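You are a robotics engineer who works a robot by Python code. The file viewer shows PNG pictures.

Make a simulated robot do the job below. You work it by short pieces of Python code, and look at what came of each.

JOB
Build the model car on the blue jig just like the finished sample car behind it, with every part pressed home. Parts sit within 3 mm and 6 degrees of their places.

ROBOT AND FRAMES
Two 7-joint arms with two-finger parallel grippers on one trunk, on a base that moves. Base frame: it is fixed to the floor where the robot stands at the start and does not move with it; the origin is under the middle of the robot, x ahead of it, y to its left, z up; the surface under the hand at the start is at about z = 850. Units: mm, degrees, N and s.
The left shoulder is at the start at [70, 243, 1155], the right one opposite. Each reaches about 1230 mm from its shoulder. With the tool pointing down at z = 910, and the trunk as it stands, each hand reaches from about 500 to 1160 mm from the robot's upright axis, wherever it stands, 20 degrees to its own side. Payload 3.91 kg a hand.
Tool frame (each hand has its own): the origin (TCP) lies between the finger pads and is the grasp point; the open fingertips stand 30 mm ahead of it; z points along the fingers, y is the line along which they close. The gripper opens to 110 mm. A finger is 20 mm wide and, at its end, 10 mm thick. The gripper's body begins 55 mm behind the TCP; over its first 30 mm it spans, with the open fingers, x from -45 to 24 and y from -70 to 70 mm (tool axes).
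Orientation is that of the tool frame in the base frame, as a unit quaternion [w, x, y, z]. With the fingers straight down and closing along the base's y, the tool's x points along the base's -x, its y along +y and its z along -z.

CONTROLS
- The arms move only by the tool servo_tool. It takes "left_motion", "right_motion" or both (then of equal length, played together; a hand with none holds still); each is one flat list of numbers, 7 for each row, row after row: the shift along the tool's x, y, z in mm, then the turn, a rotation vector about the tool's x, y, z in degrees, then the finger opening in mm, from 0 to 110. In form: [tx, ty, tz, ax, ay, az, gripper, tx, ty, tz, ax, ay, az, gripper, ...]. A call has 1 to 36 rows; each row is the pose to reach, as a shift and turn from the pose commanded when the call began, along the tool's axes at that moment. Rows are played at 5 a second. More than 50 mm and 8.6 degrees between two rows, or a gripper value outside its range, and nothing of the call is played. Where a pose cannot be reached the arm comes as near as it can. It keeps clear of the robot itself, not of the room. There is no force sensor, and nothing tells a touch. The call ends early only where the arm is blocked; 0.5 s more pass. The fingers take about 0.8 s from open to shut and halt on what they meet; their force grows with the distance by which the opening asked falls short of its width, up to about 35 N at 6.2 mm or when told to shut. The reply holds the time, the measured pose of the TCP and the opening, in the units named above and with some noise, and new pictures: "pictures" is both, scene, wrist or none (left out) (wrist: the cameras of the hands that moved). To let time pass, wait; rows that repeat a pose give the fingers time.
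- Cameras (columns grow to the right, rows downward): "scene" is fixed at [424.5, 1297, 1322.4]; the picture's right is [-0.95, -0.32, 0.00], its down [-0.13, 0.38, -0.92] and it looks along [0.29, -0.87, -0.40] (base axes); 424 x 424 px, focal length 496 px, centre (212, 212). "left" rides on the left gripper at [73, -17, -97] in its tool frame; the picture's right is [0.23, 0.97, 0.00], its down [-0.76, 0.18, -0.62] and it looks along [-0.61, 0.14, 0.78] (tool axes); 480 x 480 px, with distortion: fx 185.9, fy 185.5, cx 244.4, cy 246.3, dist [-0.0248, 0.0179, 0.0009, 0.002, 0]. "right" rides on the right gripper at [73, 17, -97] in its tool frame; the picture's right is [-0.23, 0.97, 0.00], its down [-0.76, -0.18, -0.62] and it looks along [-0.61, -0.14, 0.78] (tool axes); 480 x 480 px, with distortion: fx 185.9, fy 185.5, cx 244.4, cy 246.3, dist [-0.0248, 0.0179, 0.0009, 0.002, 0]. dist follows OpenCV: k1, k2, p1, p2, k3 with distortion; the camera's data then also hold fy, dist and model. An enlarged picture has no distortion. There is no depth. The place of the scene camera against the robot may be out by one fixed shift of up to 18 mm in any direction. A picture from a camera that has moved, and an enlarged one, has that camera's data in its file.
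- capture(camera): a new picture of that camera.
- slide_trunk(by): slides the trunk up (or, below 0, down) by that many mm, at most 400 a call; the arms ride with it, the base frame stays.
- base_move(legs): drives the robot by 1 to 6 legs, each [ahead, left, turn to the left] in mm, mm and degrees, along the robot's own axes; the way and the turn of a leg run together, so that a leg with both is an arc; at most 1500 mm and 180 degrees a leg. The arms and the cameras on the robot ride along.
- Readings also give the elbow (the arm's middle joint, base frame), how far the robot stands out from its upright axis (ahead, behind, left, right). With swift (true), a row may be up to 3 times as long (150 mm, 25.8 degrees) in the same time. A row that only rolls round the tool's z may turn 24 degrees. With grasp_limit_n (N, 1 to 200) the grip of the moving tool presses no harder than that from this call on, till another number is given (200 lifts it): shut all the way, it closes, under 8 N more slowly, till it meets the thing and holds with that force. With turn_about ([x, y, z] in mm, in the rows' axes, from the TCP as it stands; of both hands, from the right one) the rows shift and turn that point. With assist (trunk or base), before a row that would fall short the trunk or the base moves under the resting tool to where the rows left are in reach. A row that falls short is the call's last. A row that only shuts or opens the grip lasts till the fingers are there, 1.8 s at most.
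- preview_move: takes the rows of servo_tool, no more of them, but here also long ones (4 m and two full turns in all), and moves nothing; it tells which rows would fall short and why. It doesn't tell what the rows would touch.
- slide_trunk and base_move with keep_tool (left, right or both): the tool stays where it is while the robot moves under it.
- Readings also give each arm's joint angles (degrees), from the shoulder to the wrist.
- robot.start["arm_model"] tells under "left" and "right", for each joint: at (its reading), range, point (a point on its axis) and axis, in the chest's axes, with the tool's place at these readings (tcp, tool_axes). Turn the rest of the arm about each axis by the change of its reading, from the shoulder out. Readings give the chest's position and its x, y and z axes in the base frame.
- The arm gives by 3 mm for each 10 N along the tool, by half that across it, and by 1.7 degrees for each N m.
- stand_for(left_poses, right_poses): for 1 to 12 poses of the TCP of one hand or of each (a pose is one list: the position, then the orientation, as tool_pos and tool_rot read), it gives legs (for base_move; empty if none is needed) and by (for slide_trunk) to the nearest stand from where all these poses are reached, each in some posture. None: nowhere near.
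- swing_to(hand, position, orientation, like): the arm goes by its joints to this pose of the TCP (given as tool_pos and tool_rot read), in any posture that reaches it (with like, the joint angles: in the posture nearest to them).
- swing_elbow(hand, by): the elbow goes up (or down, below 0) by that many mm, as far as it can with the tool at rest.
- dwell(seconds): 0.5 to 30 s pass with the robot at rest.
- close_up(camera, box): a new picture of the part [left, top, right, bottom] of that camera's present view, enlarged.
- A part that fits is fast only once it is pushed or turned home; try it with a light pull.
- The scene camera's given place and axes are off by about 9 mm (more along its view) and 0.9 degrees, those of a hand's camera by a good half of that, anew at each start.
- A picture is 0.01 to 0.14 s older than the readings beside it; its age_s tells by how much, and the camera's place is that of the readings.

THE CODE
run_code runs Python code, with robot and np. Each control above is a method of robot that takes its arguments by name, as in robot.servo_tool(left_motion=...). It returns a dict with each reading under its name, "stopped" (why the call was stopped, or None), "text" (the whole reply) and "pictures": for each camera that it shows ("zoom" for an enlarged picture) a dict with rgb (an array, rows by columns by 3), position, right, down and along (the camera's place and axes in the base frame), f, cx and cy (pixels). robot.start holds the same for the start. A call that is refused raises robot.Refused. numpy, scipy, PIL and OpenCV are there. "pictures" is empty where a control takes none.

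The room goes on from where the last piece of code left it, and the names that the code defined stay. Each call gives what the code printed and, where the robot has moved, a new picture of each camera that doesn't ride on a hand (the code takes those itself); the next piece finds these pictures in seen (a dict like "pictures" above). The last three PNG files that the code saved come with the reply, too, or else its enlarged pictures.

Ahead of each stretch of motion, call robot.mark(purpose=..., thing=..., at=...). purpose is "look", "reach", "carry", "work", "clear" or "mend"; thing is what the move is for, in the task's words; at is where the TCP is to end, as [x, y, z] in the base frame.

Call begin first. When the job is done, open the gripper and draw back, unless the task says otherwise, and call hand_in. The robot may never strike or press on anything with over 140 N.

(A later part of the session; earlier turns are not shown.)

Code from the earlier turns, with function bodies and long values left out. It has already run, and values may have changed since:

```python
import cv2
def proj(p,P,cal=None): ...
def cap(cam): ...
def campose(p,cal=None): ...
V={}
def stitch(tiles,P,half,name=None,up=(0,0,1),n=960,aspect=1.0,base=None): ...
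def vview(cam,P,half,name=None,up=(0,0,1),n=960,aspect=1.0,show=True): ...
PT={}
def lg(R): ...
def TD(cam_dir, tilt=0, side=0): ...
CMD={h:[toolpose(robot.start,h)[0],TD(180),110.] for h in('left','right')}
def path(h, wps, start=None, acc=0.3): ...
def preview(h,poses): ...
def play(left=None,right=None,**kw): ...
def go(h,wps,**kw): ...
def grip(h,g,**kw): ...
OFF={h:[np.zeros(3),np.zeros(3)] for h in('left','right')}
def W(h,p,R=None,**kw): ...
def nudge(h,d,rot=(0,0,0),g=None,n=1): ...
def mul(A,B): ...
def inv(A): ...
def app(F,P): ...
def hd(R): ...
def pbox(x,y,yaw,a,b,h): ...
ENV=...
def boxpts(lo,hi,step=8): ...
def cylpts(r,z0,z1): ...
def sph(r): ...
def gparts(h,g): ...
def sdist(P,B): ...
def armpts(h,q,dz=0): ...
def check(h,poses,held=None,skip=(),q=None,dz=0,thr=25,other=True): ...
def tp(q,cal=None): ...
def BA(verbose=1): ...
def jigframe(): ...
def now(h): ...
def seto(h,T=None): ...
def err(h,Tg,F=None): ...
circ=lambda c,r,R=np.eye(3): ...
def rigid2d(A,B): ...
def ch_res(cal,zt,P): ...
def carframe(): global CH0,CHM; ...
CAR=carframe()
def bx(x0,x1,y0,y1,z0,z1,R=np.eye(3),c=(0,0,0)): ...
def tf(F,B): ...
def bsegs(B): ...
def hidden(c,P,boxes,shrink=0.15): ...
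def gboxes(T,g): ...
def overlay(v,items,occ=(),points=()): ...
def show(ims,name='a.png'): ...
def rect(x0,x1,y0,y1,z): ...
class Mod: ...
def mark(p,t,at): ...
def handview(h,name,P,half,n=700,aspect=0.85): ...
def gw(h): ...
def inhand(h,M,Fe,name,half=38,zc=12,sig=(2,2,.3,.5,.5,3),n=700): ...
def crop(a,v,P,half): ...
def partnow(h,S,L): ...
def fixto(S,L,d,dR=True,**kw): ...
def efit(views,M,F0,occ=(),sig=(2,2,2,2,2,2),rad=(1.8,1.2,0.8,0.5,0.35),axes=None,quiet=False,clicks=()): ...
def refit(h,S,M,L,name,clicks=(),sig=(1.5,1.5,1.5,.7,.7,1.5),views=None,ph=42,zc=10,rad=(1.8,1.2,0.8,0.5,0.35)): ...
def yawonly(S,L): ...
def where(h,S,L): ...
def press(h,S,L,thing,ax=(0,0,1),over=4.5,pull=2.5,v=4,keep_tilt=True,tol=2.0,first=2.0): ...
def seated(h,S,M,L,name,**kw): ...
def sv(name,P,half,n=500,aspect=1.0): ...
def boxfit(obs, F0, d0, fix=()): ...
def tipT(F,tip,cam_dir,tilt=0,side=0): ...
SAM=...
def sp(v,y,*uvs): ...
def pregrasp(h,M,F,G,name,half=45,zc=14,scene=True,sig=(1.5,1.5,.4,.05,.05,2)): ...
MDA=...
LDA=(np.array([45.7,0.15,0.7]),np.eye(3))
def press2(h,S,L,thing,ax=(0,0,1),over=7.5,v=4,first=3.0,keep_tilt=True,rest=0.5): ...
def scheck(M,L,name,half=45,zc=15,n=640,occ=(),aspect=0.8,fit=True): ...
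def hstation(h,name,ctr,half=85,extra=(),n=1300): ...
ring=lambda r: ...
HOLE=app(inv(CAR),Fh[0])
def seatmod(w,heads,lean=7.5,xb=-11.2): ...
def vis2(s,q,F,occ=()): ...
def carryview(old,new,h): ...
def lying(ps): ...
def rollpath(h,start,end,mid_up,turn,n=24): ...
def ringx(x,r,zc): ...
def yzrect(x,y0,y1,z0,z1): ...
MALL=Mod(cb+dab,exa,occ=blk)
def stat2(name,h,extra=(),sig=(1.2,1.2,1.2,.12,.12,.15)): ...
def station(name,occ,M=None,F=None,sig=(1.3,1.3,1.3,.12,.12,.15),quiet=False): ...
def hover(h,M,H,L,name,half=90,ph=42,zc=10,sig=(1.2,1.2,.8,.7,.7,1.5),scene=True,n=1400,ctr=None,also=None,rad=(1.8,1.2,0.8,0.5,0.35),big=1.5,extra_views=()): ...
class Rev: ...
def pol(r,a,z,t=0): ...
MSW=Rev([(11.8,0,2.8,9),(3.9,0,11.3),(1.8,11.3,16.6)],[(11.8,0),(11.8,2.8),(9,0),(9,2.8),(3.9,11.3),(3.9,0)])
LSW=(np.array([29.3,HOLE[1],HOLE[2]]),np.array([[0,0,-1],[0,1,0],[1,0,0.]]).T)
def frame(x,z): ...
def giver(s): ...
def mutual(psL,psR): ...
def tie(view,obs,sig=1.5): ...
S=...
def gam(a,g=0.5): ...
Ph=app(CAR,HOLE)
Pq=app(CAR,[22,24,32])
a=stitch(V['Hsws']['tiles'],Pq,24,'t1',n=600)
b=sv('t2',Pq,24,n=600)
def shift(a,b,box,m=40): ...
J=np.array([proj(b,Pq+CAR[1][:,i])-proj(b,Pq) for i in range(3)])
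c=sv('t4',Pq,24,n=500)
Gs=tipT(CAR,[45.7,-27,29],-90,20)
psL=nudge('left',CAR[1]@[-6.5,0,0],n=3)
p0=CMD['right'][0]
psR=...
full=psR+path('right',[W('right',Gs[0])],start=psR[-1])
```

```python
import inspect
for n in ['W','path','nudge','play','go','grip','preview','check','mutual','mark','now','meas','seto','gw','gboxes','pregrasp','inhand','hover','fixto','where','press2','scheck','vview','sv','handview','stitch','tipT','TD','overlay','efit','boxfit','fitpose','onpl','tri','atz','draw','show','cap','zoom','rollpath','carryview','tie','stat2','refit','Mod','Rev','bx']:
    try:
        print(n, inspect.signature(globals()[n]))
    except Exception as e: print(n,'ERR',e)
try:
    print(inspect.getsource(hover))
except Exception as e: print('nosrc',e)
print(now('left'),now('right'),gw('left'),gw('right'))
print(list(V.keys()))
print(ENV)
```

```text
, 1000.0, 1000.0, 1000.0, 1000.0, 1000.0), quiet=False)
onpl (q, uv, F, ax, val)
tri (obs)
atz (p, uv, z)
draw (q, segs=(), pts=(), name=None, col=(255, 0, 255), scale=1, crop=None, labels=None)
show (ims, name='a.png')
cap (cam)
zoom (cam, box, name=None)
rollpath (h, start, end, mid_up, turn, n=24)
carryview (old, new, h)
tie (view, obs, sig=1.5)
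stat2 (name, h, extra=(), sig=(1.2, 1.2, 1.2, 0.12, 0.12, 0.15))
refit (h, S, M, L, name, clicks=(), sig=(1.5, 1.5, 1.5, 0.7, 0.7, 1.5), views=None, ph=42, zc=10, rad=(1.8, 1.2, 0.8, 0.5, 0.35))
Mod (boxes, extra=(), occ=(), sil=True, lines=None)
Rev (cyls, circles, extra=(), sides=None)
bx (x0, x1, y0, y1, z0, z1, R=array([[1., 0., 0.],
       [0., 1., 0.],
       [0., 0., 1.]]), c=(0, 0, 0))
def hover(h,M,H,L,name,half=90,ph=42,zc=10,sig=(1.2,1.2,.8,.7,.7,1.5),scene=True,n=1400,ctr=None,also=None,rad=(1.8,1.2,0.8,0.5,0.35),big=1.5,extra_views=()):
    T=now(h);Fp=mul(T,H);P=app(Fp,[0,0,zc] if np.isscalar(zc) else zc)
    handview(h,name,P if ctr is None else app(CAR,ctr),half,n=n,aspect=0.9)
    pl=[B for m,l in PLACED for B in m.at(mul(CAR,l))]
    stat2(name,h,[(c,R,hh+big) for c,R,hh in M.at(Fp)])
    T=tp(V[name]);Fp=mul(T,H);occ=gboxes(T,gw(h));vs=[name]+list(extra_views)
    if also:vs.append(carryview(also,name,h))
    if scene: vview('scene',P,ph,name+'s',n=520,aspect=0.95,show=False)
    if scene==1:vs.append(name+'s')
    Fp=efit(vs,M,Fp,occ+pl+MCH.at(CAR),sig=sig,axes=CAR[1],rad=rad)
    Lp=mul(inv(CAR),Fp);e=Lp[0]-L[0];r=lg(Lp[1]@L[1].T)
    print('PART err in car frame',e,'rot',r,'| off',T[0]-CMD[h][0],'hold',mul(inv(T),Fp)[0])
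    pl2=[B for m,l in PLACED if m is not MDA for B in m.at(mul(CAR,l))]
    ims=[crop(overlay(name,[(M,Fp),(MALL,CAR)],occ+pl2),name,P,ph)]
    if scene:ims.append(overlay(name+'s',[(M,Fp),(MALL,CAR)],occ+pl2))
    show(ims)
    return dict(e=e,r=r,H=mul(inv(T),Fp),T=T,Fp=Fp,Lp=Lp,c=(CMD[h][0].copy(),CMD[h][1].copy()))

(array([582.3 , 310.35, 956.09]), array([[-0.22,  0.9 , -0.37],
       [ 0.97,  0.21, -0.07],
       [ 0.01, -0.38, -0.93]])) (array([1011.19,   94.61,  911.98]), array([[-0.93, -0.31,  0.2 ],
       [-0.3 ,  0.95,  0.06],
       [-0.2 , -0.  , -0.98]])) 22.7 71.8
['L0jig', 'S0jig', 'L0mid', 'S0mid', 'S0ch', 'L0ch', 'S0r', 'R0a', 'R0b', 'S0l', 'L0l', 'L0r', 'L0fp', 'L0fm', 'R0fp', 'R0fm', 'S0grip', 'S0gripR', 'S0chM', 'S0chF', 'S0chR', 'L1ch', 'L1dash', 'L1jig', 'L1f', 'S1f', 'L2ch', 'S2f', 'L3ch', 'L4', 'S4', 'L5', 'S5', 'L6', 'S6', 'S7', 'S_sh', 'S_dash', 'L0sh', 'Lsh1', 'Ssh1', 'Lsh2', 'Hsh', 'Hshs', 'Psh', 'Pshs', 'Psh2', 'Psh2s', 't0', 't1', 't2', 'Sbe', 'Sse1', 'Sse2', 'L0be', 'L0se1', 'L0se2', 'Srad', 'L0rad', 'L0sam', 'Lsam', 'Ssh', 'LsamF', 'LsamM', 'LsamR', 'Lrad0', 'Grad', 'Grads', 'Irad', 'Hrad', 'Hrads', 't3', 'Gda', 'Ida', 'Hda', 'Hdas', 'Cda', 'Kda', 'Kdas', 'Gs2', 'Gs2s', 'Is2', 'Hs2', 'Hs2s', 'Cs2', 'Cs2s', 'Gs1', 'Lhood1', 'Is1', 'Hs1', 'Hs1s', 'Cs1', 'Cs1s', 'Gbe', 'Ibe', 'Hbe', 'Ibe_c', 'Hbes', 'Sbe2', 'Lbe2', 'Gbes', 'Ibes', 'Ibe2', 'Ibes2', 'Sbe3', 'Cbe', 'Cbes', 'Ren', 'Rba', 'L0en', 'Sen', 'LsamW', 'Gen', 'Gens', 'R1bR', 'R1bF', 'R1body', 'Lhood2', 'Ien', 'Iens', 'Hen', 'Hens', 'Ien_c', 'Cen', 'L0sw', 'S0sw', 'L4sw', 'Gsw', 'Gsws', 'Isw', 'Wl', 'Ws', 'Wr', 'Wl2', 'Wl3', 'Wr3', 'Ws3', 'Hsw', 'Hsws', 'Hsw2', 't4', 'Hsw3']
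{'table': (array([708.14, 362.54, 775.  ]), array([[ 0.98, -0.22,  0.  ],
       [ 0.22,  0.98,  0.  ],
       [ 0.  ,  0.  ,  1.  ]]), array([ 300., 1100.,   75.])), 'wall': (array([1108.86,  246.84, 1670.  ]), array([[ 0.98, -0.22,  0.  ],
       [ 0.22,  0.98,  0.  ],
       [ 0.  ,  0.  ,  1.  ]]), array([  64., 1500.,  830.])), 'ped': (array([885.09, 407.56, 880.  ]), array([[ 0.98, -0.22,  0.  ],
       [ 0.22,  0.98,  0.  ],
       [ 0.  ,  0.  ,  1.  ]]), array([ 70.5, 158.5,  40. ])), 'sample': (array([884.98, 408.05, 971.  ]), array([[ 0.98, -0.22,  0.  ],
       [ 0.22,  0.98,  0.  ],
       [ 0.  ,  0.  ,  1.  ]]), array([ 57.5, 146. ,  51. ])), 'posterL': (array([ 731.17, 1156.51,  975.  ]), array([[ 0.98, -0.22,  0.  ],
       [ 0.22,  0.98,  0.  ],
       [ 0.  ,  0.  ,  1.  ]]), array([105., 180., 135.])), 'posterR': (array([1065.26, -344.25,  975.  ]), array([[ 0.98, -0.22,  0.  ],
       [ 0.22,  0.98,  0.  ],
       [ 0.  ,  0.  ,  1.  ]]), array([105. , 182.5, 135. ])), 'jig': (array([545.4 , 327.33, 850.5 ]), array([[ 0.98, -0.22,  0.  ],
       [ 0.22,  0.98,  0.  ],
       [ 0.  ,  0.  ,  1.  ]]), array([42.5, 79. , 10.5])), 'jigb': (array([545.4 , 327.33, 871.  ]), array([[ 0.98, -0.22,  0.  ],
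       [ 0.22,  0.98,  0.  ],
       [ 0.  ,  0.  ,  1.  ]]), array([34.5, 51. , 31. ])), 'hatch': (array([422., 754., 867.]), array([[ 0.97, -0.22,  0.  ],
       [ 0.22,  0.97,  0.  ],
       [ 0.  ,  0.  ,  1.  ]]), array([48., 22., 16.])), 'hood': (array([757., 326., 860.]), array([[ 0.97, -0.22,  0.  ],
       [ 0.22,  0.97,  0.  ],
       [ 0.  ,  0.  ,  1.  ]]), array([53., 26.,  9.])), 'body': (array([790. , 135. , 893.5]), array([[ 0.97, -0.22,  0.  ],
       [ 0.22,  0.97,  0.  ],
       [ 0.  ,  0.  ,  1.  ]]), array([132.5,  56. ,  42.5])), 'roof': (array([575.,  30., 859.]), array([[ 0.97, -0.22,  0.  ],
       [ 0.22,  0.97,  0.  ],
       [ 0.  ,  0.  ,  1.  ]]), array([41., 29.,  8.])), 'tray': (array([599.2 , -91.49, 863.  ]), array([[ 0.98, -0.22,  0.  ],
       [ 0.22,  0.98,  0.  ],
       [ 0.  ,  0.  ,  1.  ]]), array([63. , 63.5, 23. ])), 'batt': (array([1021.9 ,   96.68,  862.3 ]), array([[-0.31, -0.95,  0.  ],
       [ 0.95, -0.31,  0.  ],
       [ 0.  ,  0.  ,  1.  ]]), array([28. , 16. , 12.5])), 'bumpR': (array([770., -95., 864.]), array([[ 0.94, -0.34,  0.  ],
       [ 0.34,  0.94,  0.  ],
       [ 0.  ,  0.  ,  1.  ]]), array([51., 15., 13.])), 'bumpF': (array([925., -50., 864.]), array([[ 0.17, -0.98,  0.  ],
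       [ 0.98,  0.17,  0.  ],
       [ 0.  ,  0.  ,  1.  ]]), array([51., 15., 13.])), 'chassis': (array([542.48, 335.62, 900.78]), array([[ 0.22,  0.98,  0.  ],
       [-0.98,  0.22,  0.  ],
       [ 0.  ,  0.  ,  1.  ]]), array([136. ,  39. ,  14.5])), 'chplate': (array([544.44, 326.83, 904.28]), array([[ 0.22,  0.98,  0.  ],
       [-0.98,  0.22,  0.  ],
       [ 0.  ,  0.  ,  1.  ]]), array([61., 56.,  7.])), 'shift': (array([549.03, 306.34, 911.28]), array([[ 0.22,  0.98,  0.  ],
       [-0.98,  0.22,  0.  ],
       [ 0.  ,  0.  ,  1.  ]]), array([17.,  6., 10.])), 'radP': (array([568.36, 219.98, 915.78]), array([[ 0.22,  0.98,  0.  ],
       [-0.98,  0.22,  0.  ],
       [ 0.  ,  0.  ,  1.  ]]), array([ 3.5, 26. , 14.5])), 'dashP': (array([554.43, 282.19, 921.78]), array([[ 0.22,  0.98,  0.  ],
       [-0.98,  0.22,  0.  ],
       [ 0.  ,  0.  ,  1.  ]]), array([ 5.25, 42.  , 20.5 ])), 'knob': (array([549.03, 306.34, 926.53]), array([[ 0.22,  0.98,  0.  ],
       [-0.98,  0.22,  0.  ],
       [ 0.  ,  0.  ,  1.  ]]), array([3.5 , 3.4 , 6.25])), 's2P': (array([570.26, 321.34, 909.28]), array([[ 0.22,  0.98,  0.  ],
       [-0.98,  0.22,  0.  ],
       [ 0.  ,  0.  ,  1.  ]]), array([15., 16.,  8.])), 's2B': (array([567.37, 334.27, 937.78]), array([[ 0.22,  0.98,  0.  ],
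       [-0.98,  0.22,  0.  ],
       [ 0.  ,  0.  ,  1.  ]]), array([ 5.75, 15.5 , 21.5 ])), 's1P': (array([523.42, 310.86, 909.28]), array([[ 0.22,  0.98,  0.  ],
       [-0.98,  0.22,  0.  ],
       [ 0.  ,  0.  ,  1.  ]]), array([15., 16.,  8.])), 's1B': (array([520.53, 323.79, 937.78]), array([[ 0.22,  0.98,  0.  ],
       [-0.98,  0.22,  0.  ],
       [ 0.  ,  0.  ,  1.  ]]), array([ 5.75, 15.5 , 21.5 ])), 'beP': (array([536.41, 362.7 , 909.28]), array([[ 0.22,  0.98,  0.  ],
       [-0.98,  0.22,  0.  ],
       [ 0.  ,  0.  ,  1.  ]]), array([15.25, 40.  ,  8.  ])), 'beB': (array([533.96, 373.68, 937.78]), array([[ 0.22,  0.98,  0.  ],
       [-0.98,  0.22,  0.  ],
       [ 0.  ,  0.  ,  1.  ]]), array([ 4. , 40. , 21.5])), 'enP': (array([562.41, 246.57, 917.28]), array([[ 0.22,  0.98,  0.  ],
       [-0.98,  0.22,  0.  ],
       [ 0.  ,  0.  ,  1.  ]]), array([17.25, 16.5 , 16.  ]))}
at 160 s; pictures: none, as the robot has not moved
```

```python
P=app(CAR,[40,10,25])
sv('t0',P,55,n=700,aspect=0.8)
handview('left','t1',app(CAR,[38,22,28]),45,n=700,aspect=0.8)
show([gam(V['t0']['rgb'],0.6),gam(V['t1']['rgb'],0.6)],'a.png')
show([cap('scene')['rgb'],cap('left')['rgb'],cap('right')['rgb']],'b.png')
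print(LDA, [ (np.round(c,1),np.round(h,1)) for c,R,h in MDA.at((np.zeros(3),np.eye(3)))])
print(LSW, S['e'], S['r'])
print(mul(inv(CAR),mul(now('left'),S['H'])))
```

```text
(array([45.7 ,  0.15,  0.7 ]), array([[1., 0., 0.],
       [0., 1., 0.],
       [0., 0., 1.]])) [(array([0. , 0. , 4.9]), array([ 5. , 41.9,  4.9])), (array([ 0. ,  0. , 24.6]), array([ 4.5, 41.5, 14.8]))]
(array([29.3 , 24.39, 30.36]), array([[ 0.,  0.,  1.],
       [ 0.,  1.,  0.],
       [-1.,  0.,  0.]])) [-4.87 -0.17  0.32] [-0.2   0.92  0.17]
(array([27.87, 23.98, 31.61]), array([[-0.02, -0.  ,  1.  ],
       [-0.  ,  1.  ,  0.  ],
       [-1.  , -0.  , -0.02]]))
at 160 s; pictures: a.png, b.png
```

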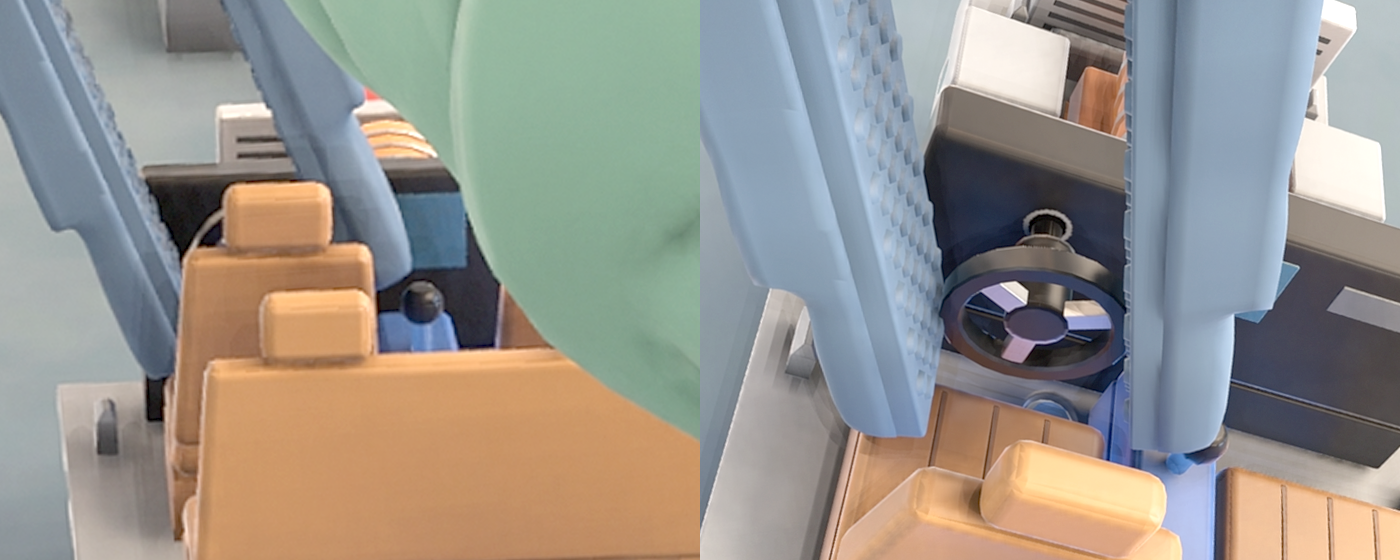

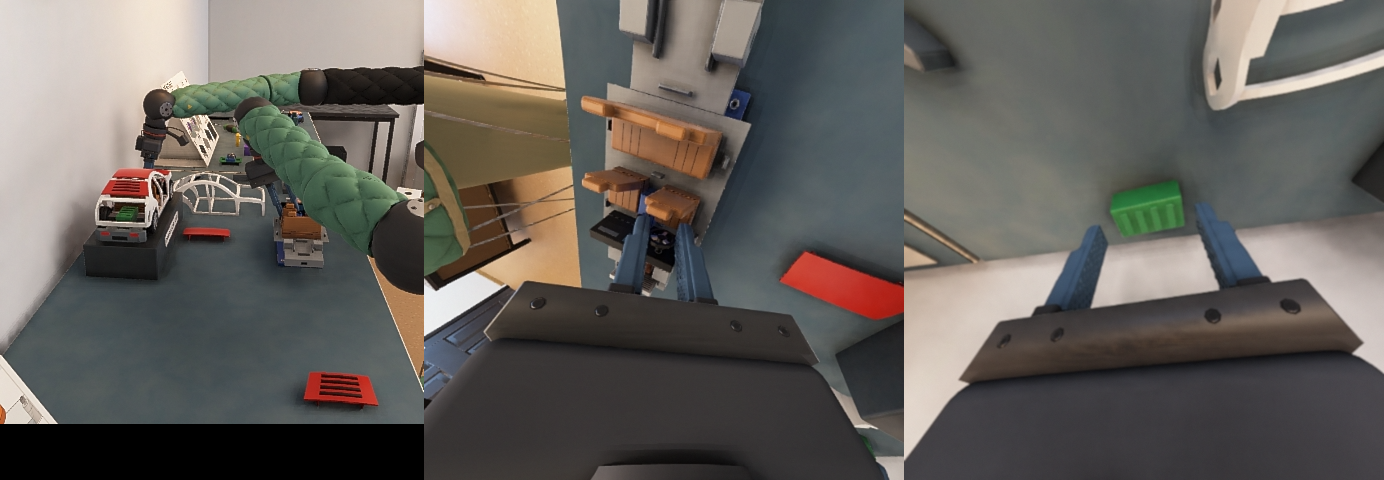

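```python
print(len(psL),len(psR))
for p,R,g in psR: print(np.round(p),round(hd(R)),round(g))
print(Gs[0], OFF['right'])
print(CMD['left'][0],psL[-1][0])
qe=check('right',psR,thr=20)
```

```text
3 21
[1012.   94.  921.] -162 72
[1009.   91.  943.] -162 72
[1003.   86.  979.] -162 72
[ 994.   81. 1019.] -162 71
[ 972.   81. 1045.] -162 69
[ 936.   87. 1057.] -163 64
[ 892.   96. 1061.] -163 58
[ 848.  105. 1065.] -164 52
[ 804.  114. 1069.] -164 46
[ 761.  127. 1070.] -165 41
[ 720.  145. 1066.] -165 38
[ 681.  167. 1060.] -166 35
[ 642.  189. 1053.] -166 33
[ 603.  210. 1046.] -166 30
[ 563.  232. 1039.] -167 28
[ 529.  251. 1033.] -167 26
[ 507.  264. 1028.] -167 25
[ 501.  270. 1017.] -167 24
[ 503.  272. 1003.] -167 24
[509. 274. 987.] -167 24
[512. 274. 978.] -167 24
[518.06 274.1  958.47] [array([-1.5, -2. ,  1.5]), array([0., 0., 0.])]
[584.71 310.85 954.87] [583.29 317.19 954.87]
right 21 rows; ik err 0.3 q end [  93.    1.  -92.  114. -107.   91.  -79.] {'fing-batt': (17.5, 0), 'fing-dashP': (8.7, 20), 'fing-s1B': (18.7, 19)}
at 160 s; pictures: none, as the robot has not moved
```

```python
Gs=tipT(CAR,[45.7,-28,29],-90,20)
d=Gs[0]-22*Gs[1][:,2]-OFF['right'][0]-psR[-1][0];print(d)
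n=len(psR)
psR=[(p+d*(i/(n-1))**2,R,g-3*(i/(n-1))) for i,(p,R,g) in enumerate(psR)]
mark('mend','dashboard (tipped by the steering wheel; steady it)',Gs[0])
r=play(left=psL,right=psR)
P=app(CAR,[42,0,25])
handview('right','t0',P,60,n=700,aspect=0.85)
handview('left','t1',app(CAR,[38,12,28]),55,n=700,aspect=0.85)
show([gam(overlay('t0',[(MDA,mul(CAR,LDA))],gboxes(now('right'),gw('right'))),0.6),gam(overlay('t1',[(MDA,mul(CAR,LDA))],gboxes(now('left'),gw('left'))),0.6)],'a.png')
```

```text
[-0.98 -0.22  0.  ]
left t 164.6 pos [580.1 315.3 956. ] d [-3.19 -1.89  1.13] drot [-0.19  0.17  0.07] grip 22.7 q [71.2, 63.7, -69.2, 121.1, 105.4, -105.4, -17.2] elb [332.2, 711.0, 1079.8]
right t 164.6 pos [509.  271.  979.4] d [-2.24 -3.24  1.76] drot [-0.02 -0.04  0.08] grip 21.1 q [94.1, 1.1, -91.8, 116.0, -107.2, 91.0, -77.5] elb [609.7, -213.7, 1191.0]
at 165 s; pictures: scene, a.png
```

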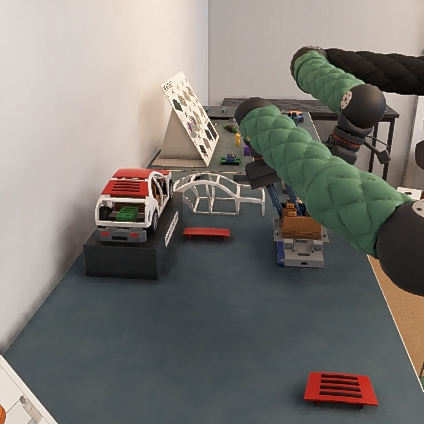

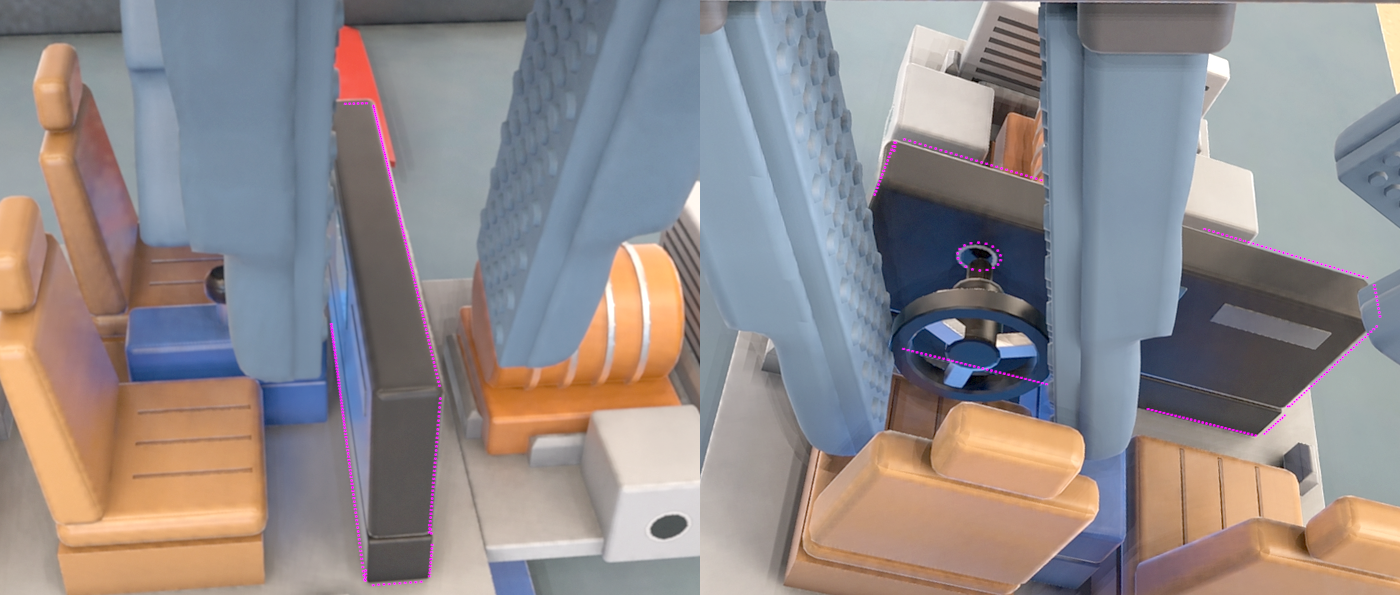

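```python
handview('right','Rda',app(CAR,[42,-10,15]),90,n=1200,aspect=0.9)
T0=now('right')
Tl=now('left')
T,occ=stat2('Rda','right',gboxes(Tl,gw('left')))
print('tool rel',(T[0]-Gs[0])@Gs[1],(T0[0]-Gs[0])@Gs[1],lg(T[1]@Gs[1].T)@CAR[1])
print('tip in car',mul(inv(CAR),(T[0]+30*T[1][:,2],T[1]))[0])
show([overlay('Rda',[(MALL,CAR)],occ)])
```

```text
efit d [-0.13 -0.5   0.93 -0.01 -0.05  0.03] sd [0.15 0.26 0.38 0.11 0.1  0.09] n [520] med [0.09]
tool rel [  0.41   0.45 -22.07] [  0.51   0.61 -23.15] [0.16 0.02 0.01]
tip in car [ 45.24 -35.86  49.63]
at 165 s; pictures: a.png
```

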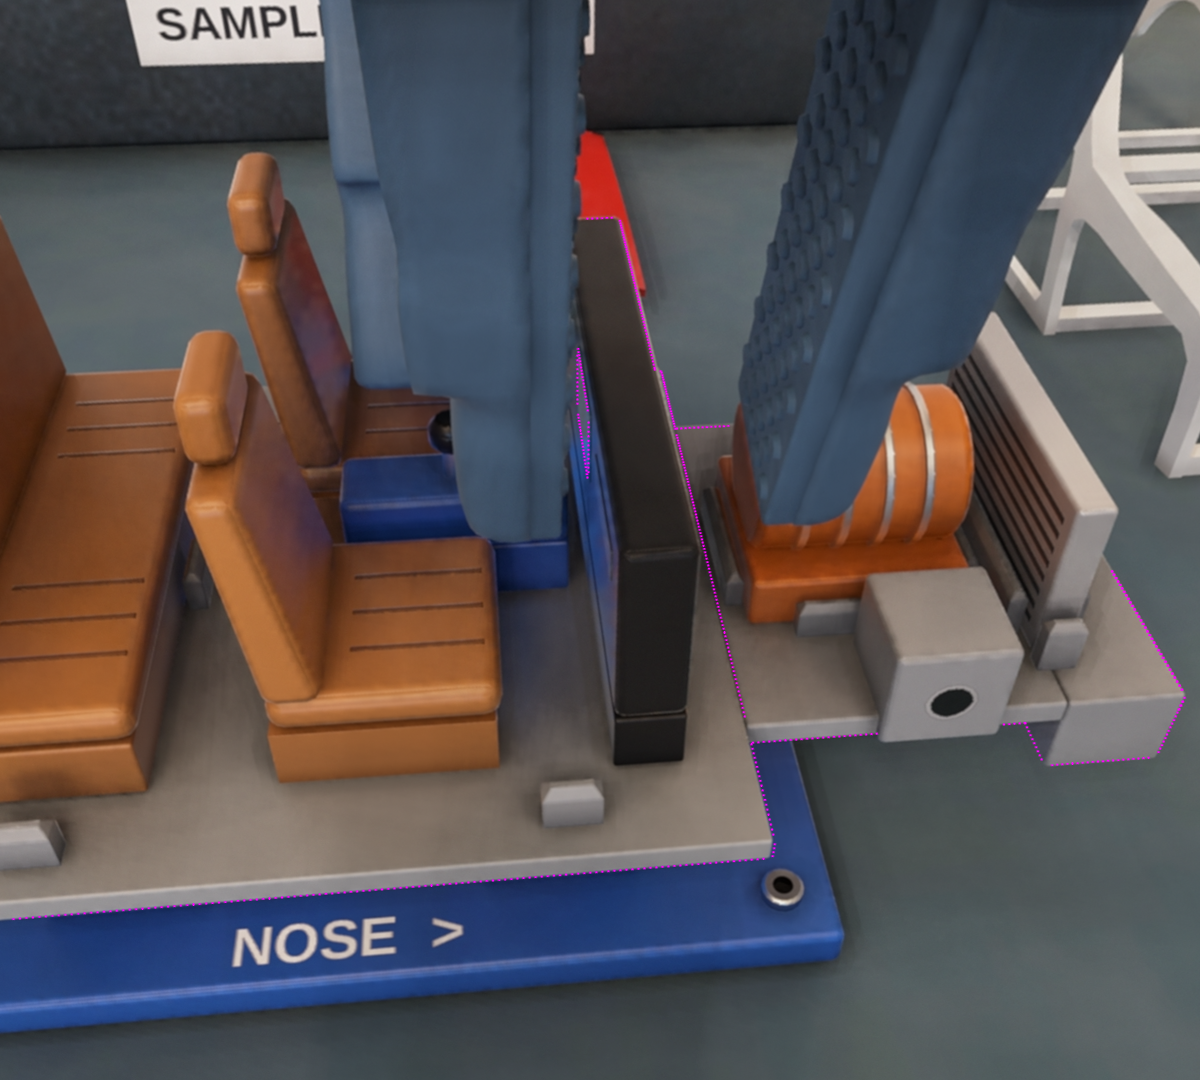

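```python
c=CMD['right'];pt=c[0]+Gs[0]-T[0]
mark('mend','dashboard (hold it down while the steering wheel goes in)',Gs[0])
go('right',[dict(p=pt,R=c[1],v=12)])
grip('right',0,grasp_limit_n=200)
TR0=now('right');CR0=(CMD['right'][0].copy(),CMD['right'][1].copy())
print('tip in car',mul(inv(CAR),(TR0[0]+30*TR0[1][:,2],TR0[1]))[0])
play(right=nudge('right',CAR[1]@np.array([0,0.48,-2.82])*2.0,n=3))
TR1=now('right');print('moved',(TR1[0]-TR0[0])@CAR[1],gw('right'))
handview('right','t0',app(CAR,[42,-10,20]),55,n=700,aspect=0.85)
handview('left','t1',app(CAR,[38,12,28]),55,n=700,aspect=0.85)
show([gam(overlay('t0',[(MDA,mul(CAR,LDA))],gboxes(now('right'),gw('right'))),0.6),gam(overlay('t1',[(MDA,mul(CAR,LDA))],gboxes(now('left'),gw('left'))),0.6)],'a.png')
```

```text
right t 165.6 pos [517.4 273.6 957.4] d [-1.68 -1.94  0.36] drot [-0.02 -0.04  0.08] grip 21.1 q [93.0, 1.1, -93.4, 115.1, -108.9, 89.8, -78.0] elb [613.0, -216.2, 1178.3]
right t 166.4 pos [517.9 273.2 957.9] d [-1.18 -2.34  0.86] drot [-0.01  0.07 -0.03] grip 8.8 q [93.0, 1.2, -93.3, 115.0, -108.8, 89.8, -78.1] elb [610.5, -215.7, 1179.4]
tip in car [ 46.86 -26.58  30.52]
right t 167.2 pos [517.8 273.2 957.8] d [-2.22 -2.55  6.4 ] drot [-0.11 -0.06 -0.05] grip 8.8 q [93.0, 1.2, -93.4, 115.0, -109.0, 89.8, -78.1] elb [610.5, -215.7, 1179.4]
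moved [-1.77 -1.53 -0.24] 8.8
at 167 s; pictures: scene, a.png
```

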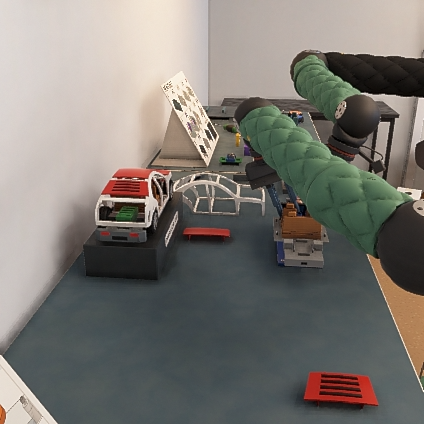

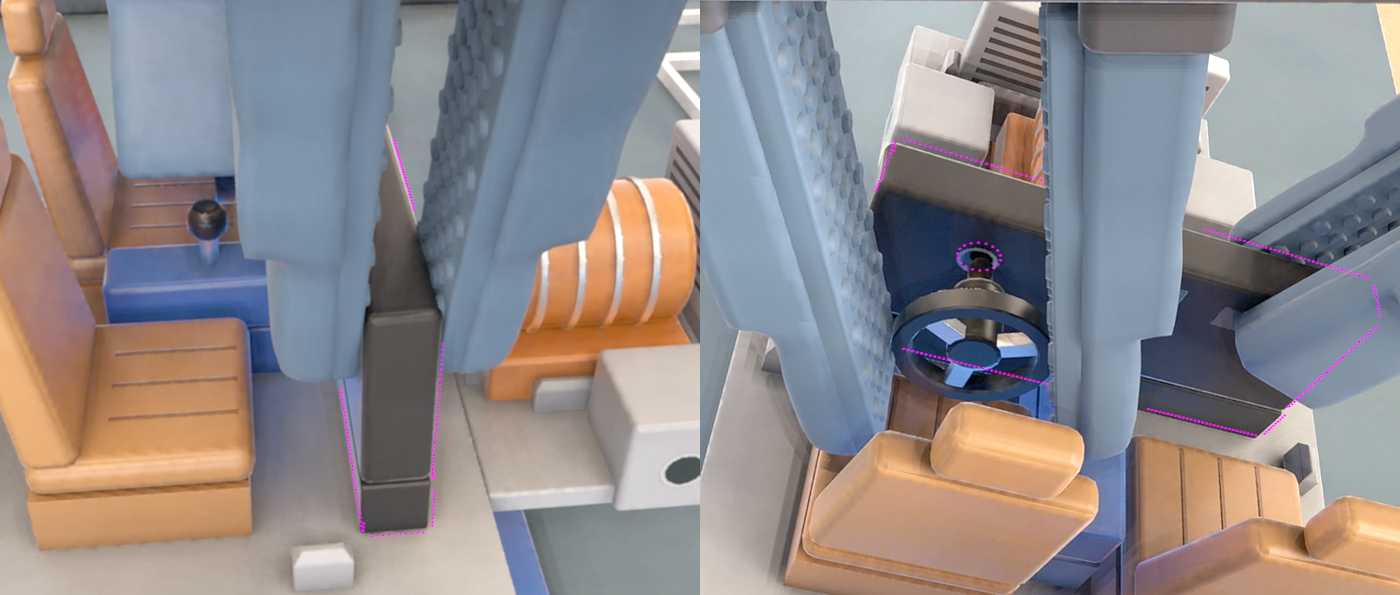

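```python
S_old=S
S=hover('left',MSW,S_old['H'],LSW,'Hsw4',half=80,ph=28,zc=4,scene=False,n=1400,sig=(1.0,1.0,1.0,.7,.7,.7),rad=(1.0,0.7,0.5,0.35))
q=V['Hsw4']
print(S['H'][0],S_old['H'][0])
```

```text
efit d [-0.7   0.83  0.13  0.03 -0.04 -0.  ] sd [0.46 0.05 0.22 0.12 0.11 0.08] n [330] med [0.0]
efit d [-0.06  0.04  0.06  0.   -0.01  0.16] sd [0.49 0.2  0.67 0.7  0.47 0.52] n [290] med [0.07]
PART err in car frame [-7.22 -0.95  0.7 ] rot [-0.25  0.94  0.32] | off [-2.79 -1.38  0.61] hold [-3.69  0.04 24.91]
[-3.69  0.04 24.91] [-3.75  0.02 24.98]
at 167 s; pictures: a.png
```

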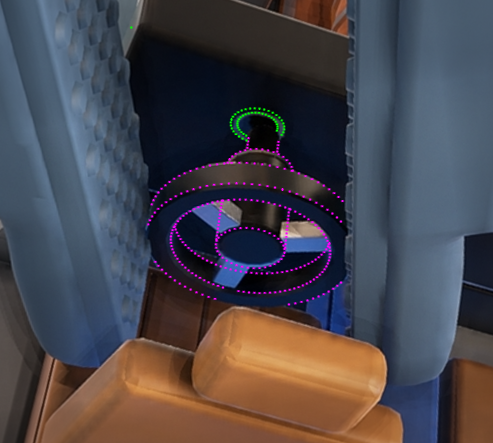

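```python
Ph=app(CAR,HOLE)
handview('right','t0',Ph,25,n=600,aspect=0.9)
vview('left',Ph,12,'t1',up=tuple(CAR[1][:,2]),n=700,aspect=0.9,show=False)
Fp=S['Fp']
a=overlay('t1',[(MSW,Fp),(MALL,CAR)],gboxes(S['T'],gw('left')))
show([gam(V['t0']['rgb'],0.6),gam(V['t1']['rgb'],0.5),gam(a,0.5)])
print(mul(inv(CAR),(campose(V['t1'])[0],np.eye(3)))[0]-HOLE)
```

```text
[-104.98   31.56  124.12]
at 167 s; pictures: a.png
```

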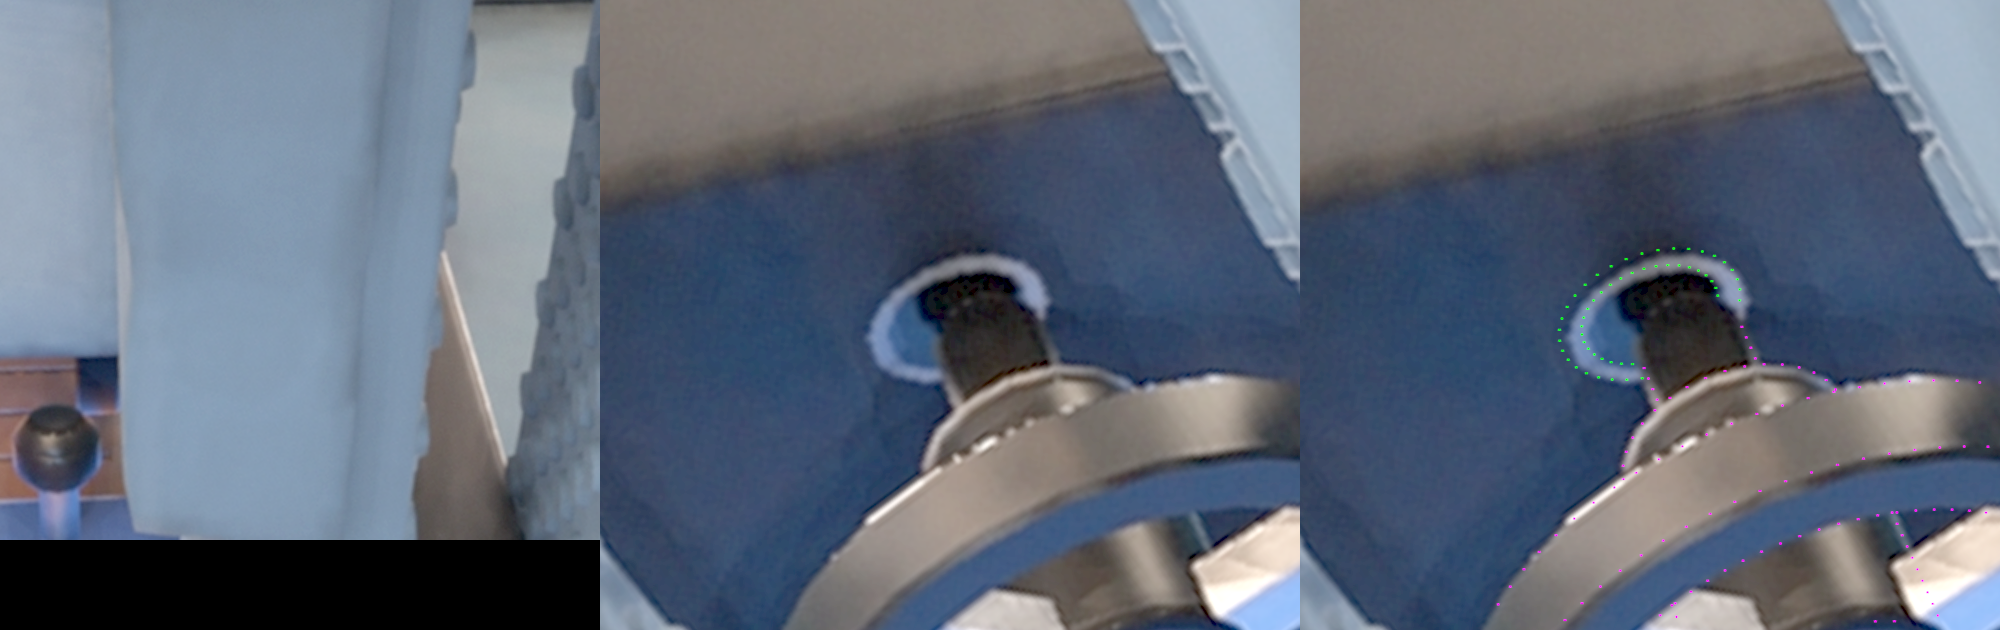

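```python
w=[fixto(S,LSW,[-6.2,-0.3,0],dR=False,v=2,r=0.5),fixto(S,LSW,[-2.5,-0.3,0],dR=False,v=2)]
mark('carry','steering wheel',w[-1]['p']+OFF['left'][0])
go('left',w)
S1=hover('left',MSW,S['H'],LSW,'Hsw5',half=80,ph=28,zc=4,scene=False,n=1400,sig=(.5,.5,.5,2,2,2),rad=(1.0,0.7,0.5,0.35))
vview('left',Ph,14,'t1',up=tuple(CAR[1][:,2]),n=700,aspect=0.9,show=False)
a=overlay('t1',[(MSW,S1['Fp']),(MALL,CAR)],gboxes(S1['T'],gw('left')))
show([gam(V['t1']['rgb'],0.5),gam(a,0.5)],'b.png')
```

```text
left t 168.3 pos [583.8 311.7 955.2] d [-1.16 -1.02  1.04] drot [-0.12  0.26  0.05] grip 22.7 q [71.1, 63.1, -69.3, 120.7, 105.3, -105.4, -17.1] elb [336.0, 705.8, 1077.2]
efit d [ 0.5   1.36 -0.24  0.02 -0.04  0.05] sd [0.35 0.05 0.23 0.12 0.11 0.08] n [336] med [0.06]
efit d [-0.03 -0.01  0.03  0.   -0.01  0.16] sd [0.28 0.14 0.38 2.   0.56 0.79] n [298] med [0.06]
PART err in car frame [-2.26  0.35 -0.01] rot [-0.38  0.91  0.44] | off [-2.04 -1.48  0.55] hold [-3.66  0.01 24.88]
at 168 s; pictures: scene, a.png, b.png
```

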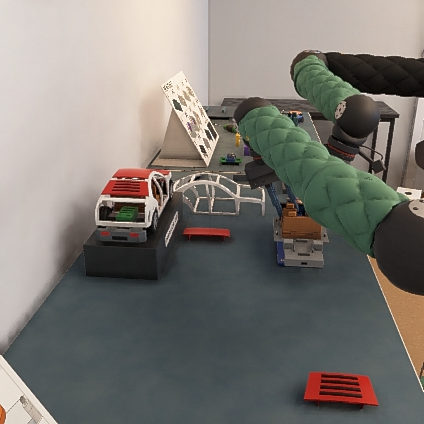

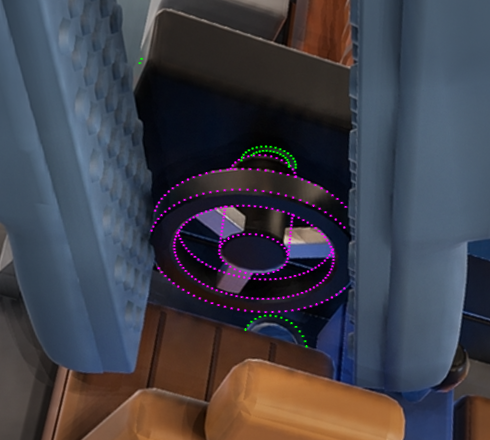

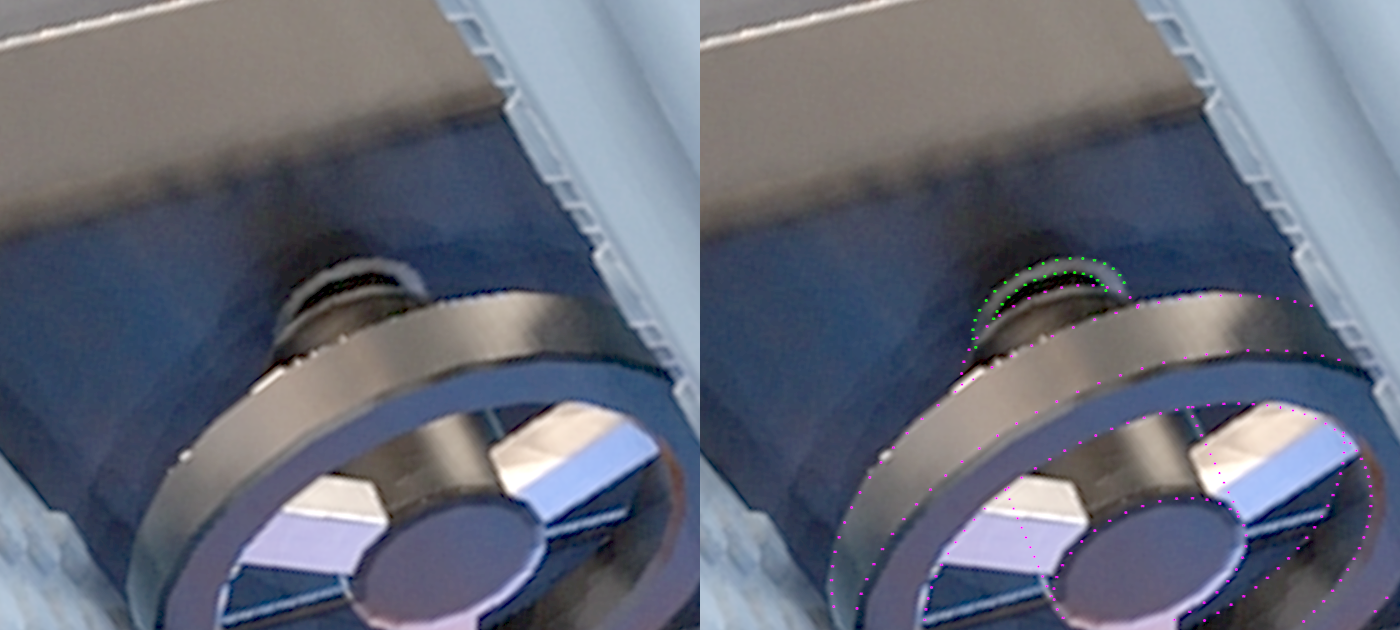

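```python
X=CAR[1][:,0]
cl=CMD['left'];cr=CMD['right']
dl=[1.2,2.3,3.3,4.3,4.3];dr=[0,0,-0.8,-1.6,-1.6]
psL=[(cl[0]+X*d-CAR[1][:,1]*0.2,cl[1],cl[2]) for d in dl];psR=[(cr[0]+X*d,cr[1],cr[2]) for d in dr]
mark('work','steering wheel',psL[1][0]+OFF['left'][0])
play(left=psL,right=psR)
S2=hover('left',MSW,S1['H'],LSW,'Hsw6',half=80,ph=28,zc=4,scene=False,n=1400,sig=(.5,.5,.5,2,2,2),rad=(1.0,0.7,0.5,0.35))
vview('left',Ph,14,'t1',up=tuple(CAR[1][:,2]),n=700,aspect=0.9,show=False)
a=overlay('t1',[(MSW,S2['Fp']),(MALL,CAR)],gboxes(S2['T'],gw('left')))
show([gam(V['t1']['rgb'],0.5),gam(a,0.5)],'b.png')
```

```text
left t 169.5 pos [584.  308.3 954.8] d [-1.7  -0.18  0.64] drot [ 0.04  0.54 -0.23] grip 22.7 q [71.2, 62.6, -69.4, 120.5, 105.3, -105.8, -16.9] elb [337.8, 705.3, 1078.6]
right t 169.5 pos [517.8 273.3 957.7] d [-1.87 -4.01  6.3 ] drot [-0.28 -0.07 -0.42] grip 8.8 q [93.0, 1.0, -93.4, 114.7, -108.7, 90.1, -77.8] elb [611.8, -218.9, 1178.4]
efit d [ 0.5   0.53  0.63  0.01 -0.05 -0.02] sd [0.31 0.05 0.24 0.12 0.11 0.08] n [349] med [0.06]
efit d [-0.05  0.02 -0.01  0.   -0.87  0.05] sd [0.28 0.15 0.39 2.   0.57 0.77] n [292] med [0.07]
PART err in car frame [ 0.4  -0.05  0.29] rot [-0.35  0.37  0.2 ] | off [-2.55 -0.16  0.88] hold [-3.6   0.04 24.89]
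at 170 s; pictures: scene, a.png, b.png
```

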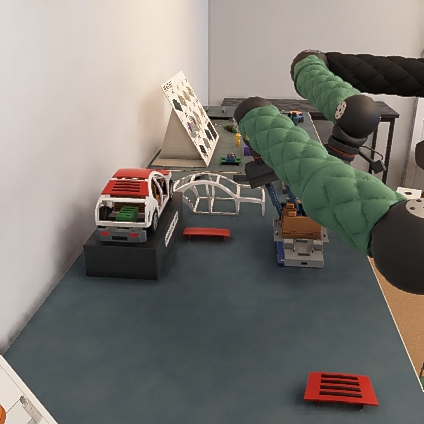

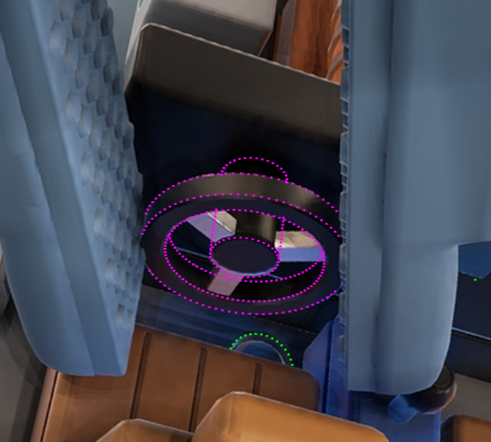

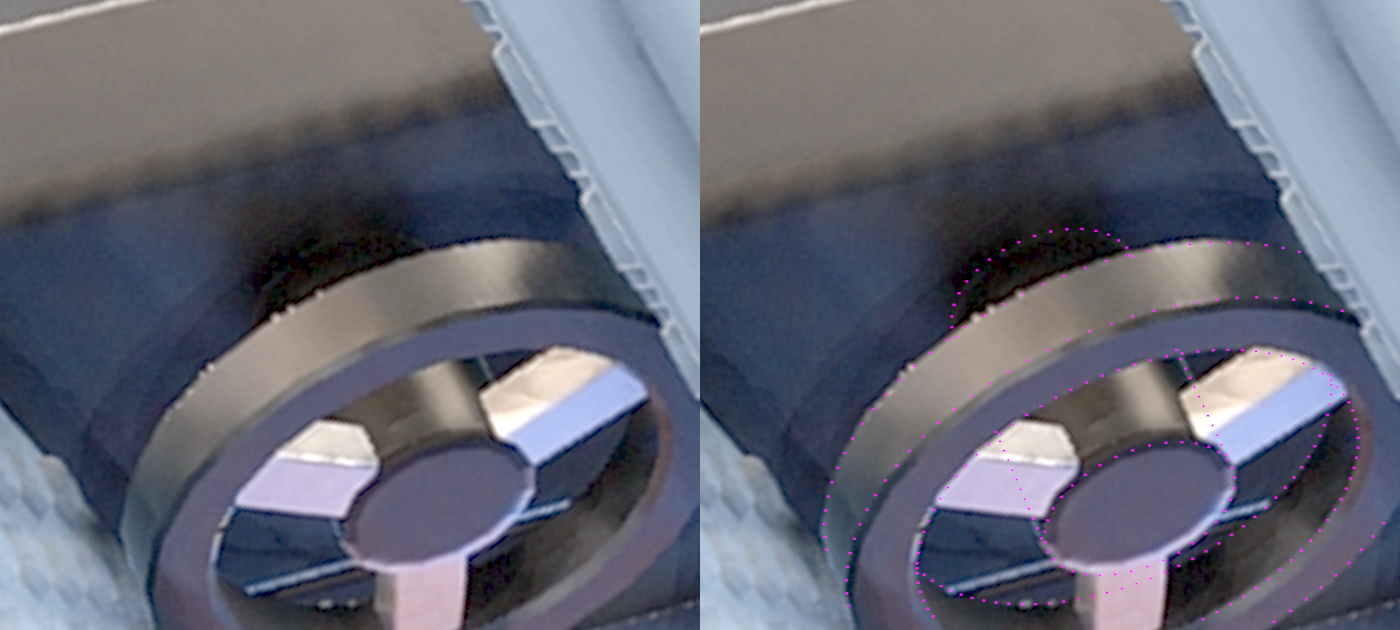

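```python
sv('Sha',np.array([422,754,866.]),62,n=1000,aspect=0.6)
show([gam(V['Sha']['rgb'],0.7)],'a.png')
show([gam(V['LsamR']['rgb'],0.7)],'b.png')
show([gam(V['L0l']['rgb'],0.7)],'c.png')
print({k:np.round(v,1) for k,v in PT.items()})
print(SAM)
```

```text
{'pinF': array([563.9, 296. , 900.9]), 'pinR': array([525. , 359.8, 900.9]), 'sFL': array([564.1, 404.3, 860.2]), 'sNL': array([493.8, 388.6, 860.2]), 'stw': array([576.6, 147.6, 867.2]), 'labTL': array([798.3, 465.7, 904.5]), 'labBL': array([797.4, 466.5, 879.3]), 'labTR': array([830.4, 319.7, 904.5]), 'labBR': array([830.5, 319.6, 879.4]), 'bg1': array([681.3, 552.2, 865.3]), 'bg3': array([678.2, 538.4, 865.3]), 'bg6': array([669. , 495.7, 865.3]), 'hoodFL': array([800.5, 362.2, 865.1]), 'hoodNR': array([714.2, 290.4, 858.3]), 'T_bench': array([682.1, 563.8, 850.4]), 'hoodNL': array([699.1, 337.5, 865.4]), 'hoodFR': array([810.6, 314.3, 858.6]), 'chFR': array([844.7, 717.7, 864.3]), 'chRR': array([736. , 662.6, 864.2]), 'chRL': array([686.1, 761.6, 864.1]), 'T_ch': array([619.6, 705.8, 850.4]), 'haA': array([460.5, 752.7, 878.3]), 'haB': array([384. , 735.9, 878.5]), 'haC': array([462. , 787.1, 861.2]), 'haD': array([368.5, 766.4, 861.2]), 'w1': array([ 635.4, -115.3,  882.8]), 'w2': array([ 575.5, -128.8,  882.8]), 'w3': array([622.1, -55.3, 882.8]), 'w4': array([561.8, -68.7, 882.8]), 'trFL': array([644.6, -19.9, 862.1]), 'trFR': array([ 670.9, -139.5,  862.1]), 'roofFL': array([601.4,  63.9, 860.9]), 'roofFR': array([613.4,   8.3, 860.9]), 'T_body': array([657.8, 157.2, 850.3]), 'T_sill': array([719.5, 179. , 850.3]), 'sFR': array([595. , 265.9, 860.2]), 'chFL': array([794.7, 816.4, 864.2]), 'hF': array([791.2, 766. , 864.2]), 'hR': array([738.7, 712.4, 864.2]), 'dashR': array([819.7, 733.5, 873.4]), 'dashL':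 array([792.5, 787.2, 873.5]), 's1': array([794.8, 718.6, 873.5]), 's2': array([787.8, 732.7, 873.5]), 's3': array([773.4, 761.3, 873.5]), 's4': array([766.1, 775.6, 873.5]), 'g1': array([792. , 753. , 873.5]), 'g2': array([776. , 744.9, 873.5]), 'b1': array([747.8, 701.4, 873.5]), 'b2': array([724.1, 747.8, 873.5]), 'T_jigFL': array([570.3, 414.7, 850.5]), 'c_chFR': array([503.8, 255.3, 901.4]), 'c_chRR': array([477.1, 374.2, 901.3]), 'c_chFL': array([611.7, 279.6, 901.3]), 'c_hF': array([563.8, 295.9, 901.5]), 'c_dashR': array([525.3, 275.7, 910.4]), 'c_dashL': array([583.9, 288.8, 910.6]), 'c_s3': array([563.7, 314.3, 910.9]), 'c_s4': array([579.3, 317.3, 910.6]), 'c_g1': array([551. , 298.3, 910.9]), 'c_g2': array([547.1, 315.8, 910.9]), 'c_b2': array([562.5, 364.8, 910.6]), 'c_chRL': array([585.2, 398.9, 901.5]), 'c_hR': array([524.7, 359.9, 901.5]), 'c_b1': array([511.8, 353.8, 910.9]), 'c_s1': array([517. , 304. , 910.9])}
(array([885.32, 403.84, 940.67]), array([[ 0.22,  0.98,  0.  ],
       [-0.98,  0.22, -0.  ],
       [-0.  , -0.  ,  1.  ]]))
at 170 s; pictures: a.png, b.png, c.png
```

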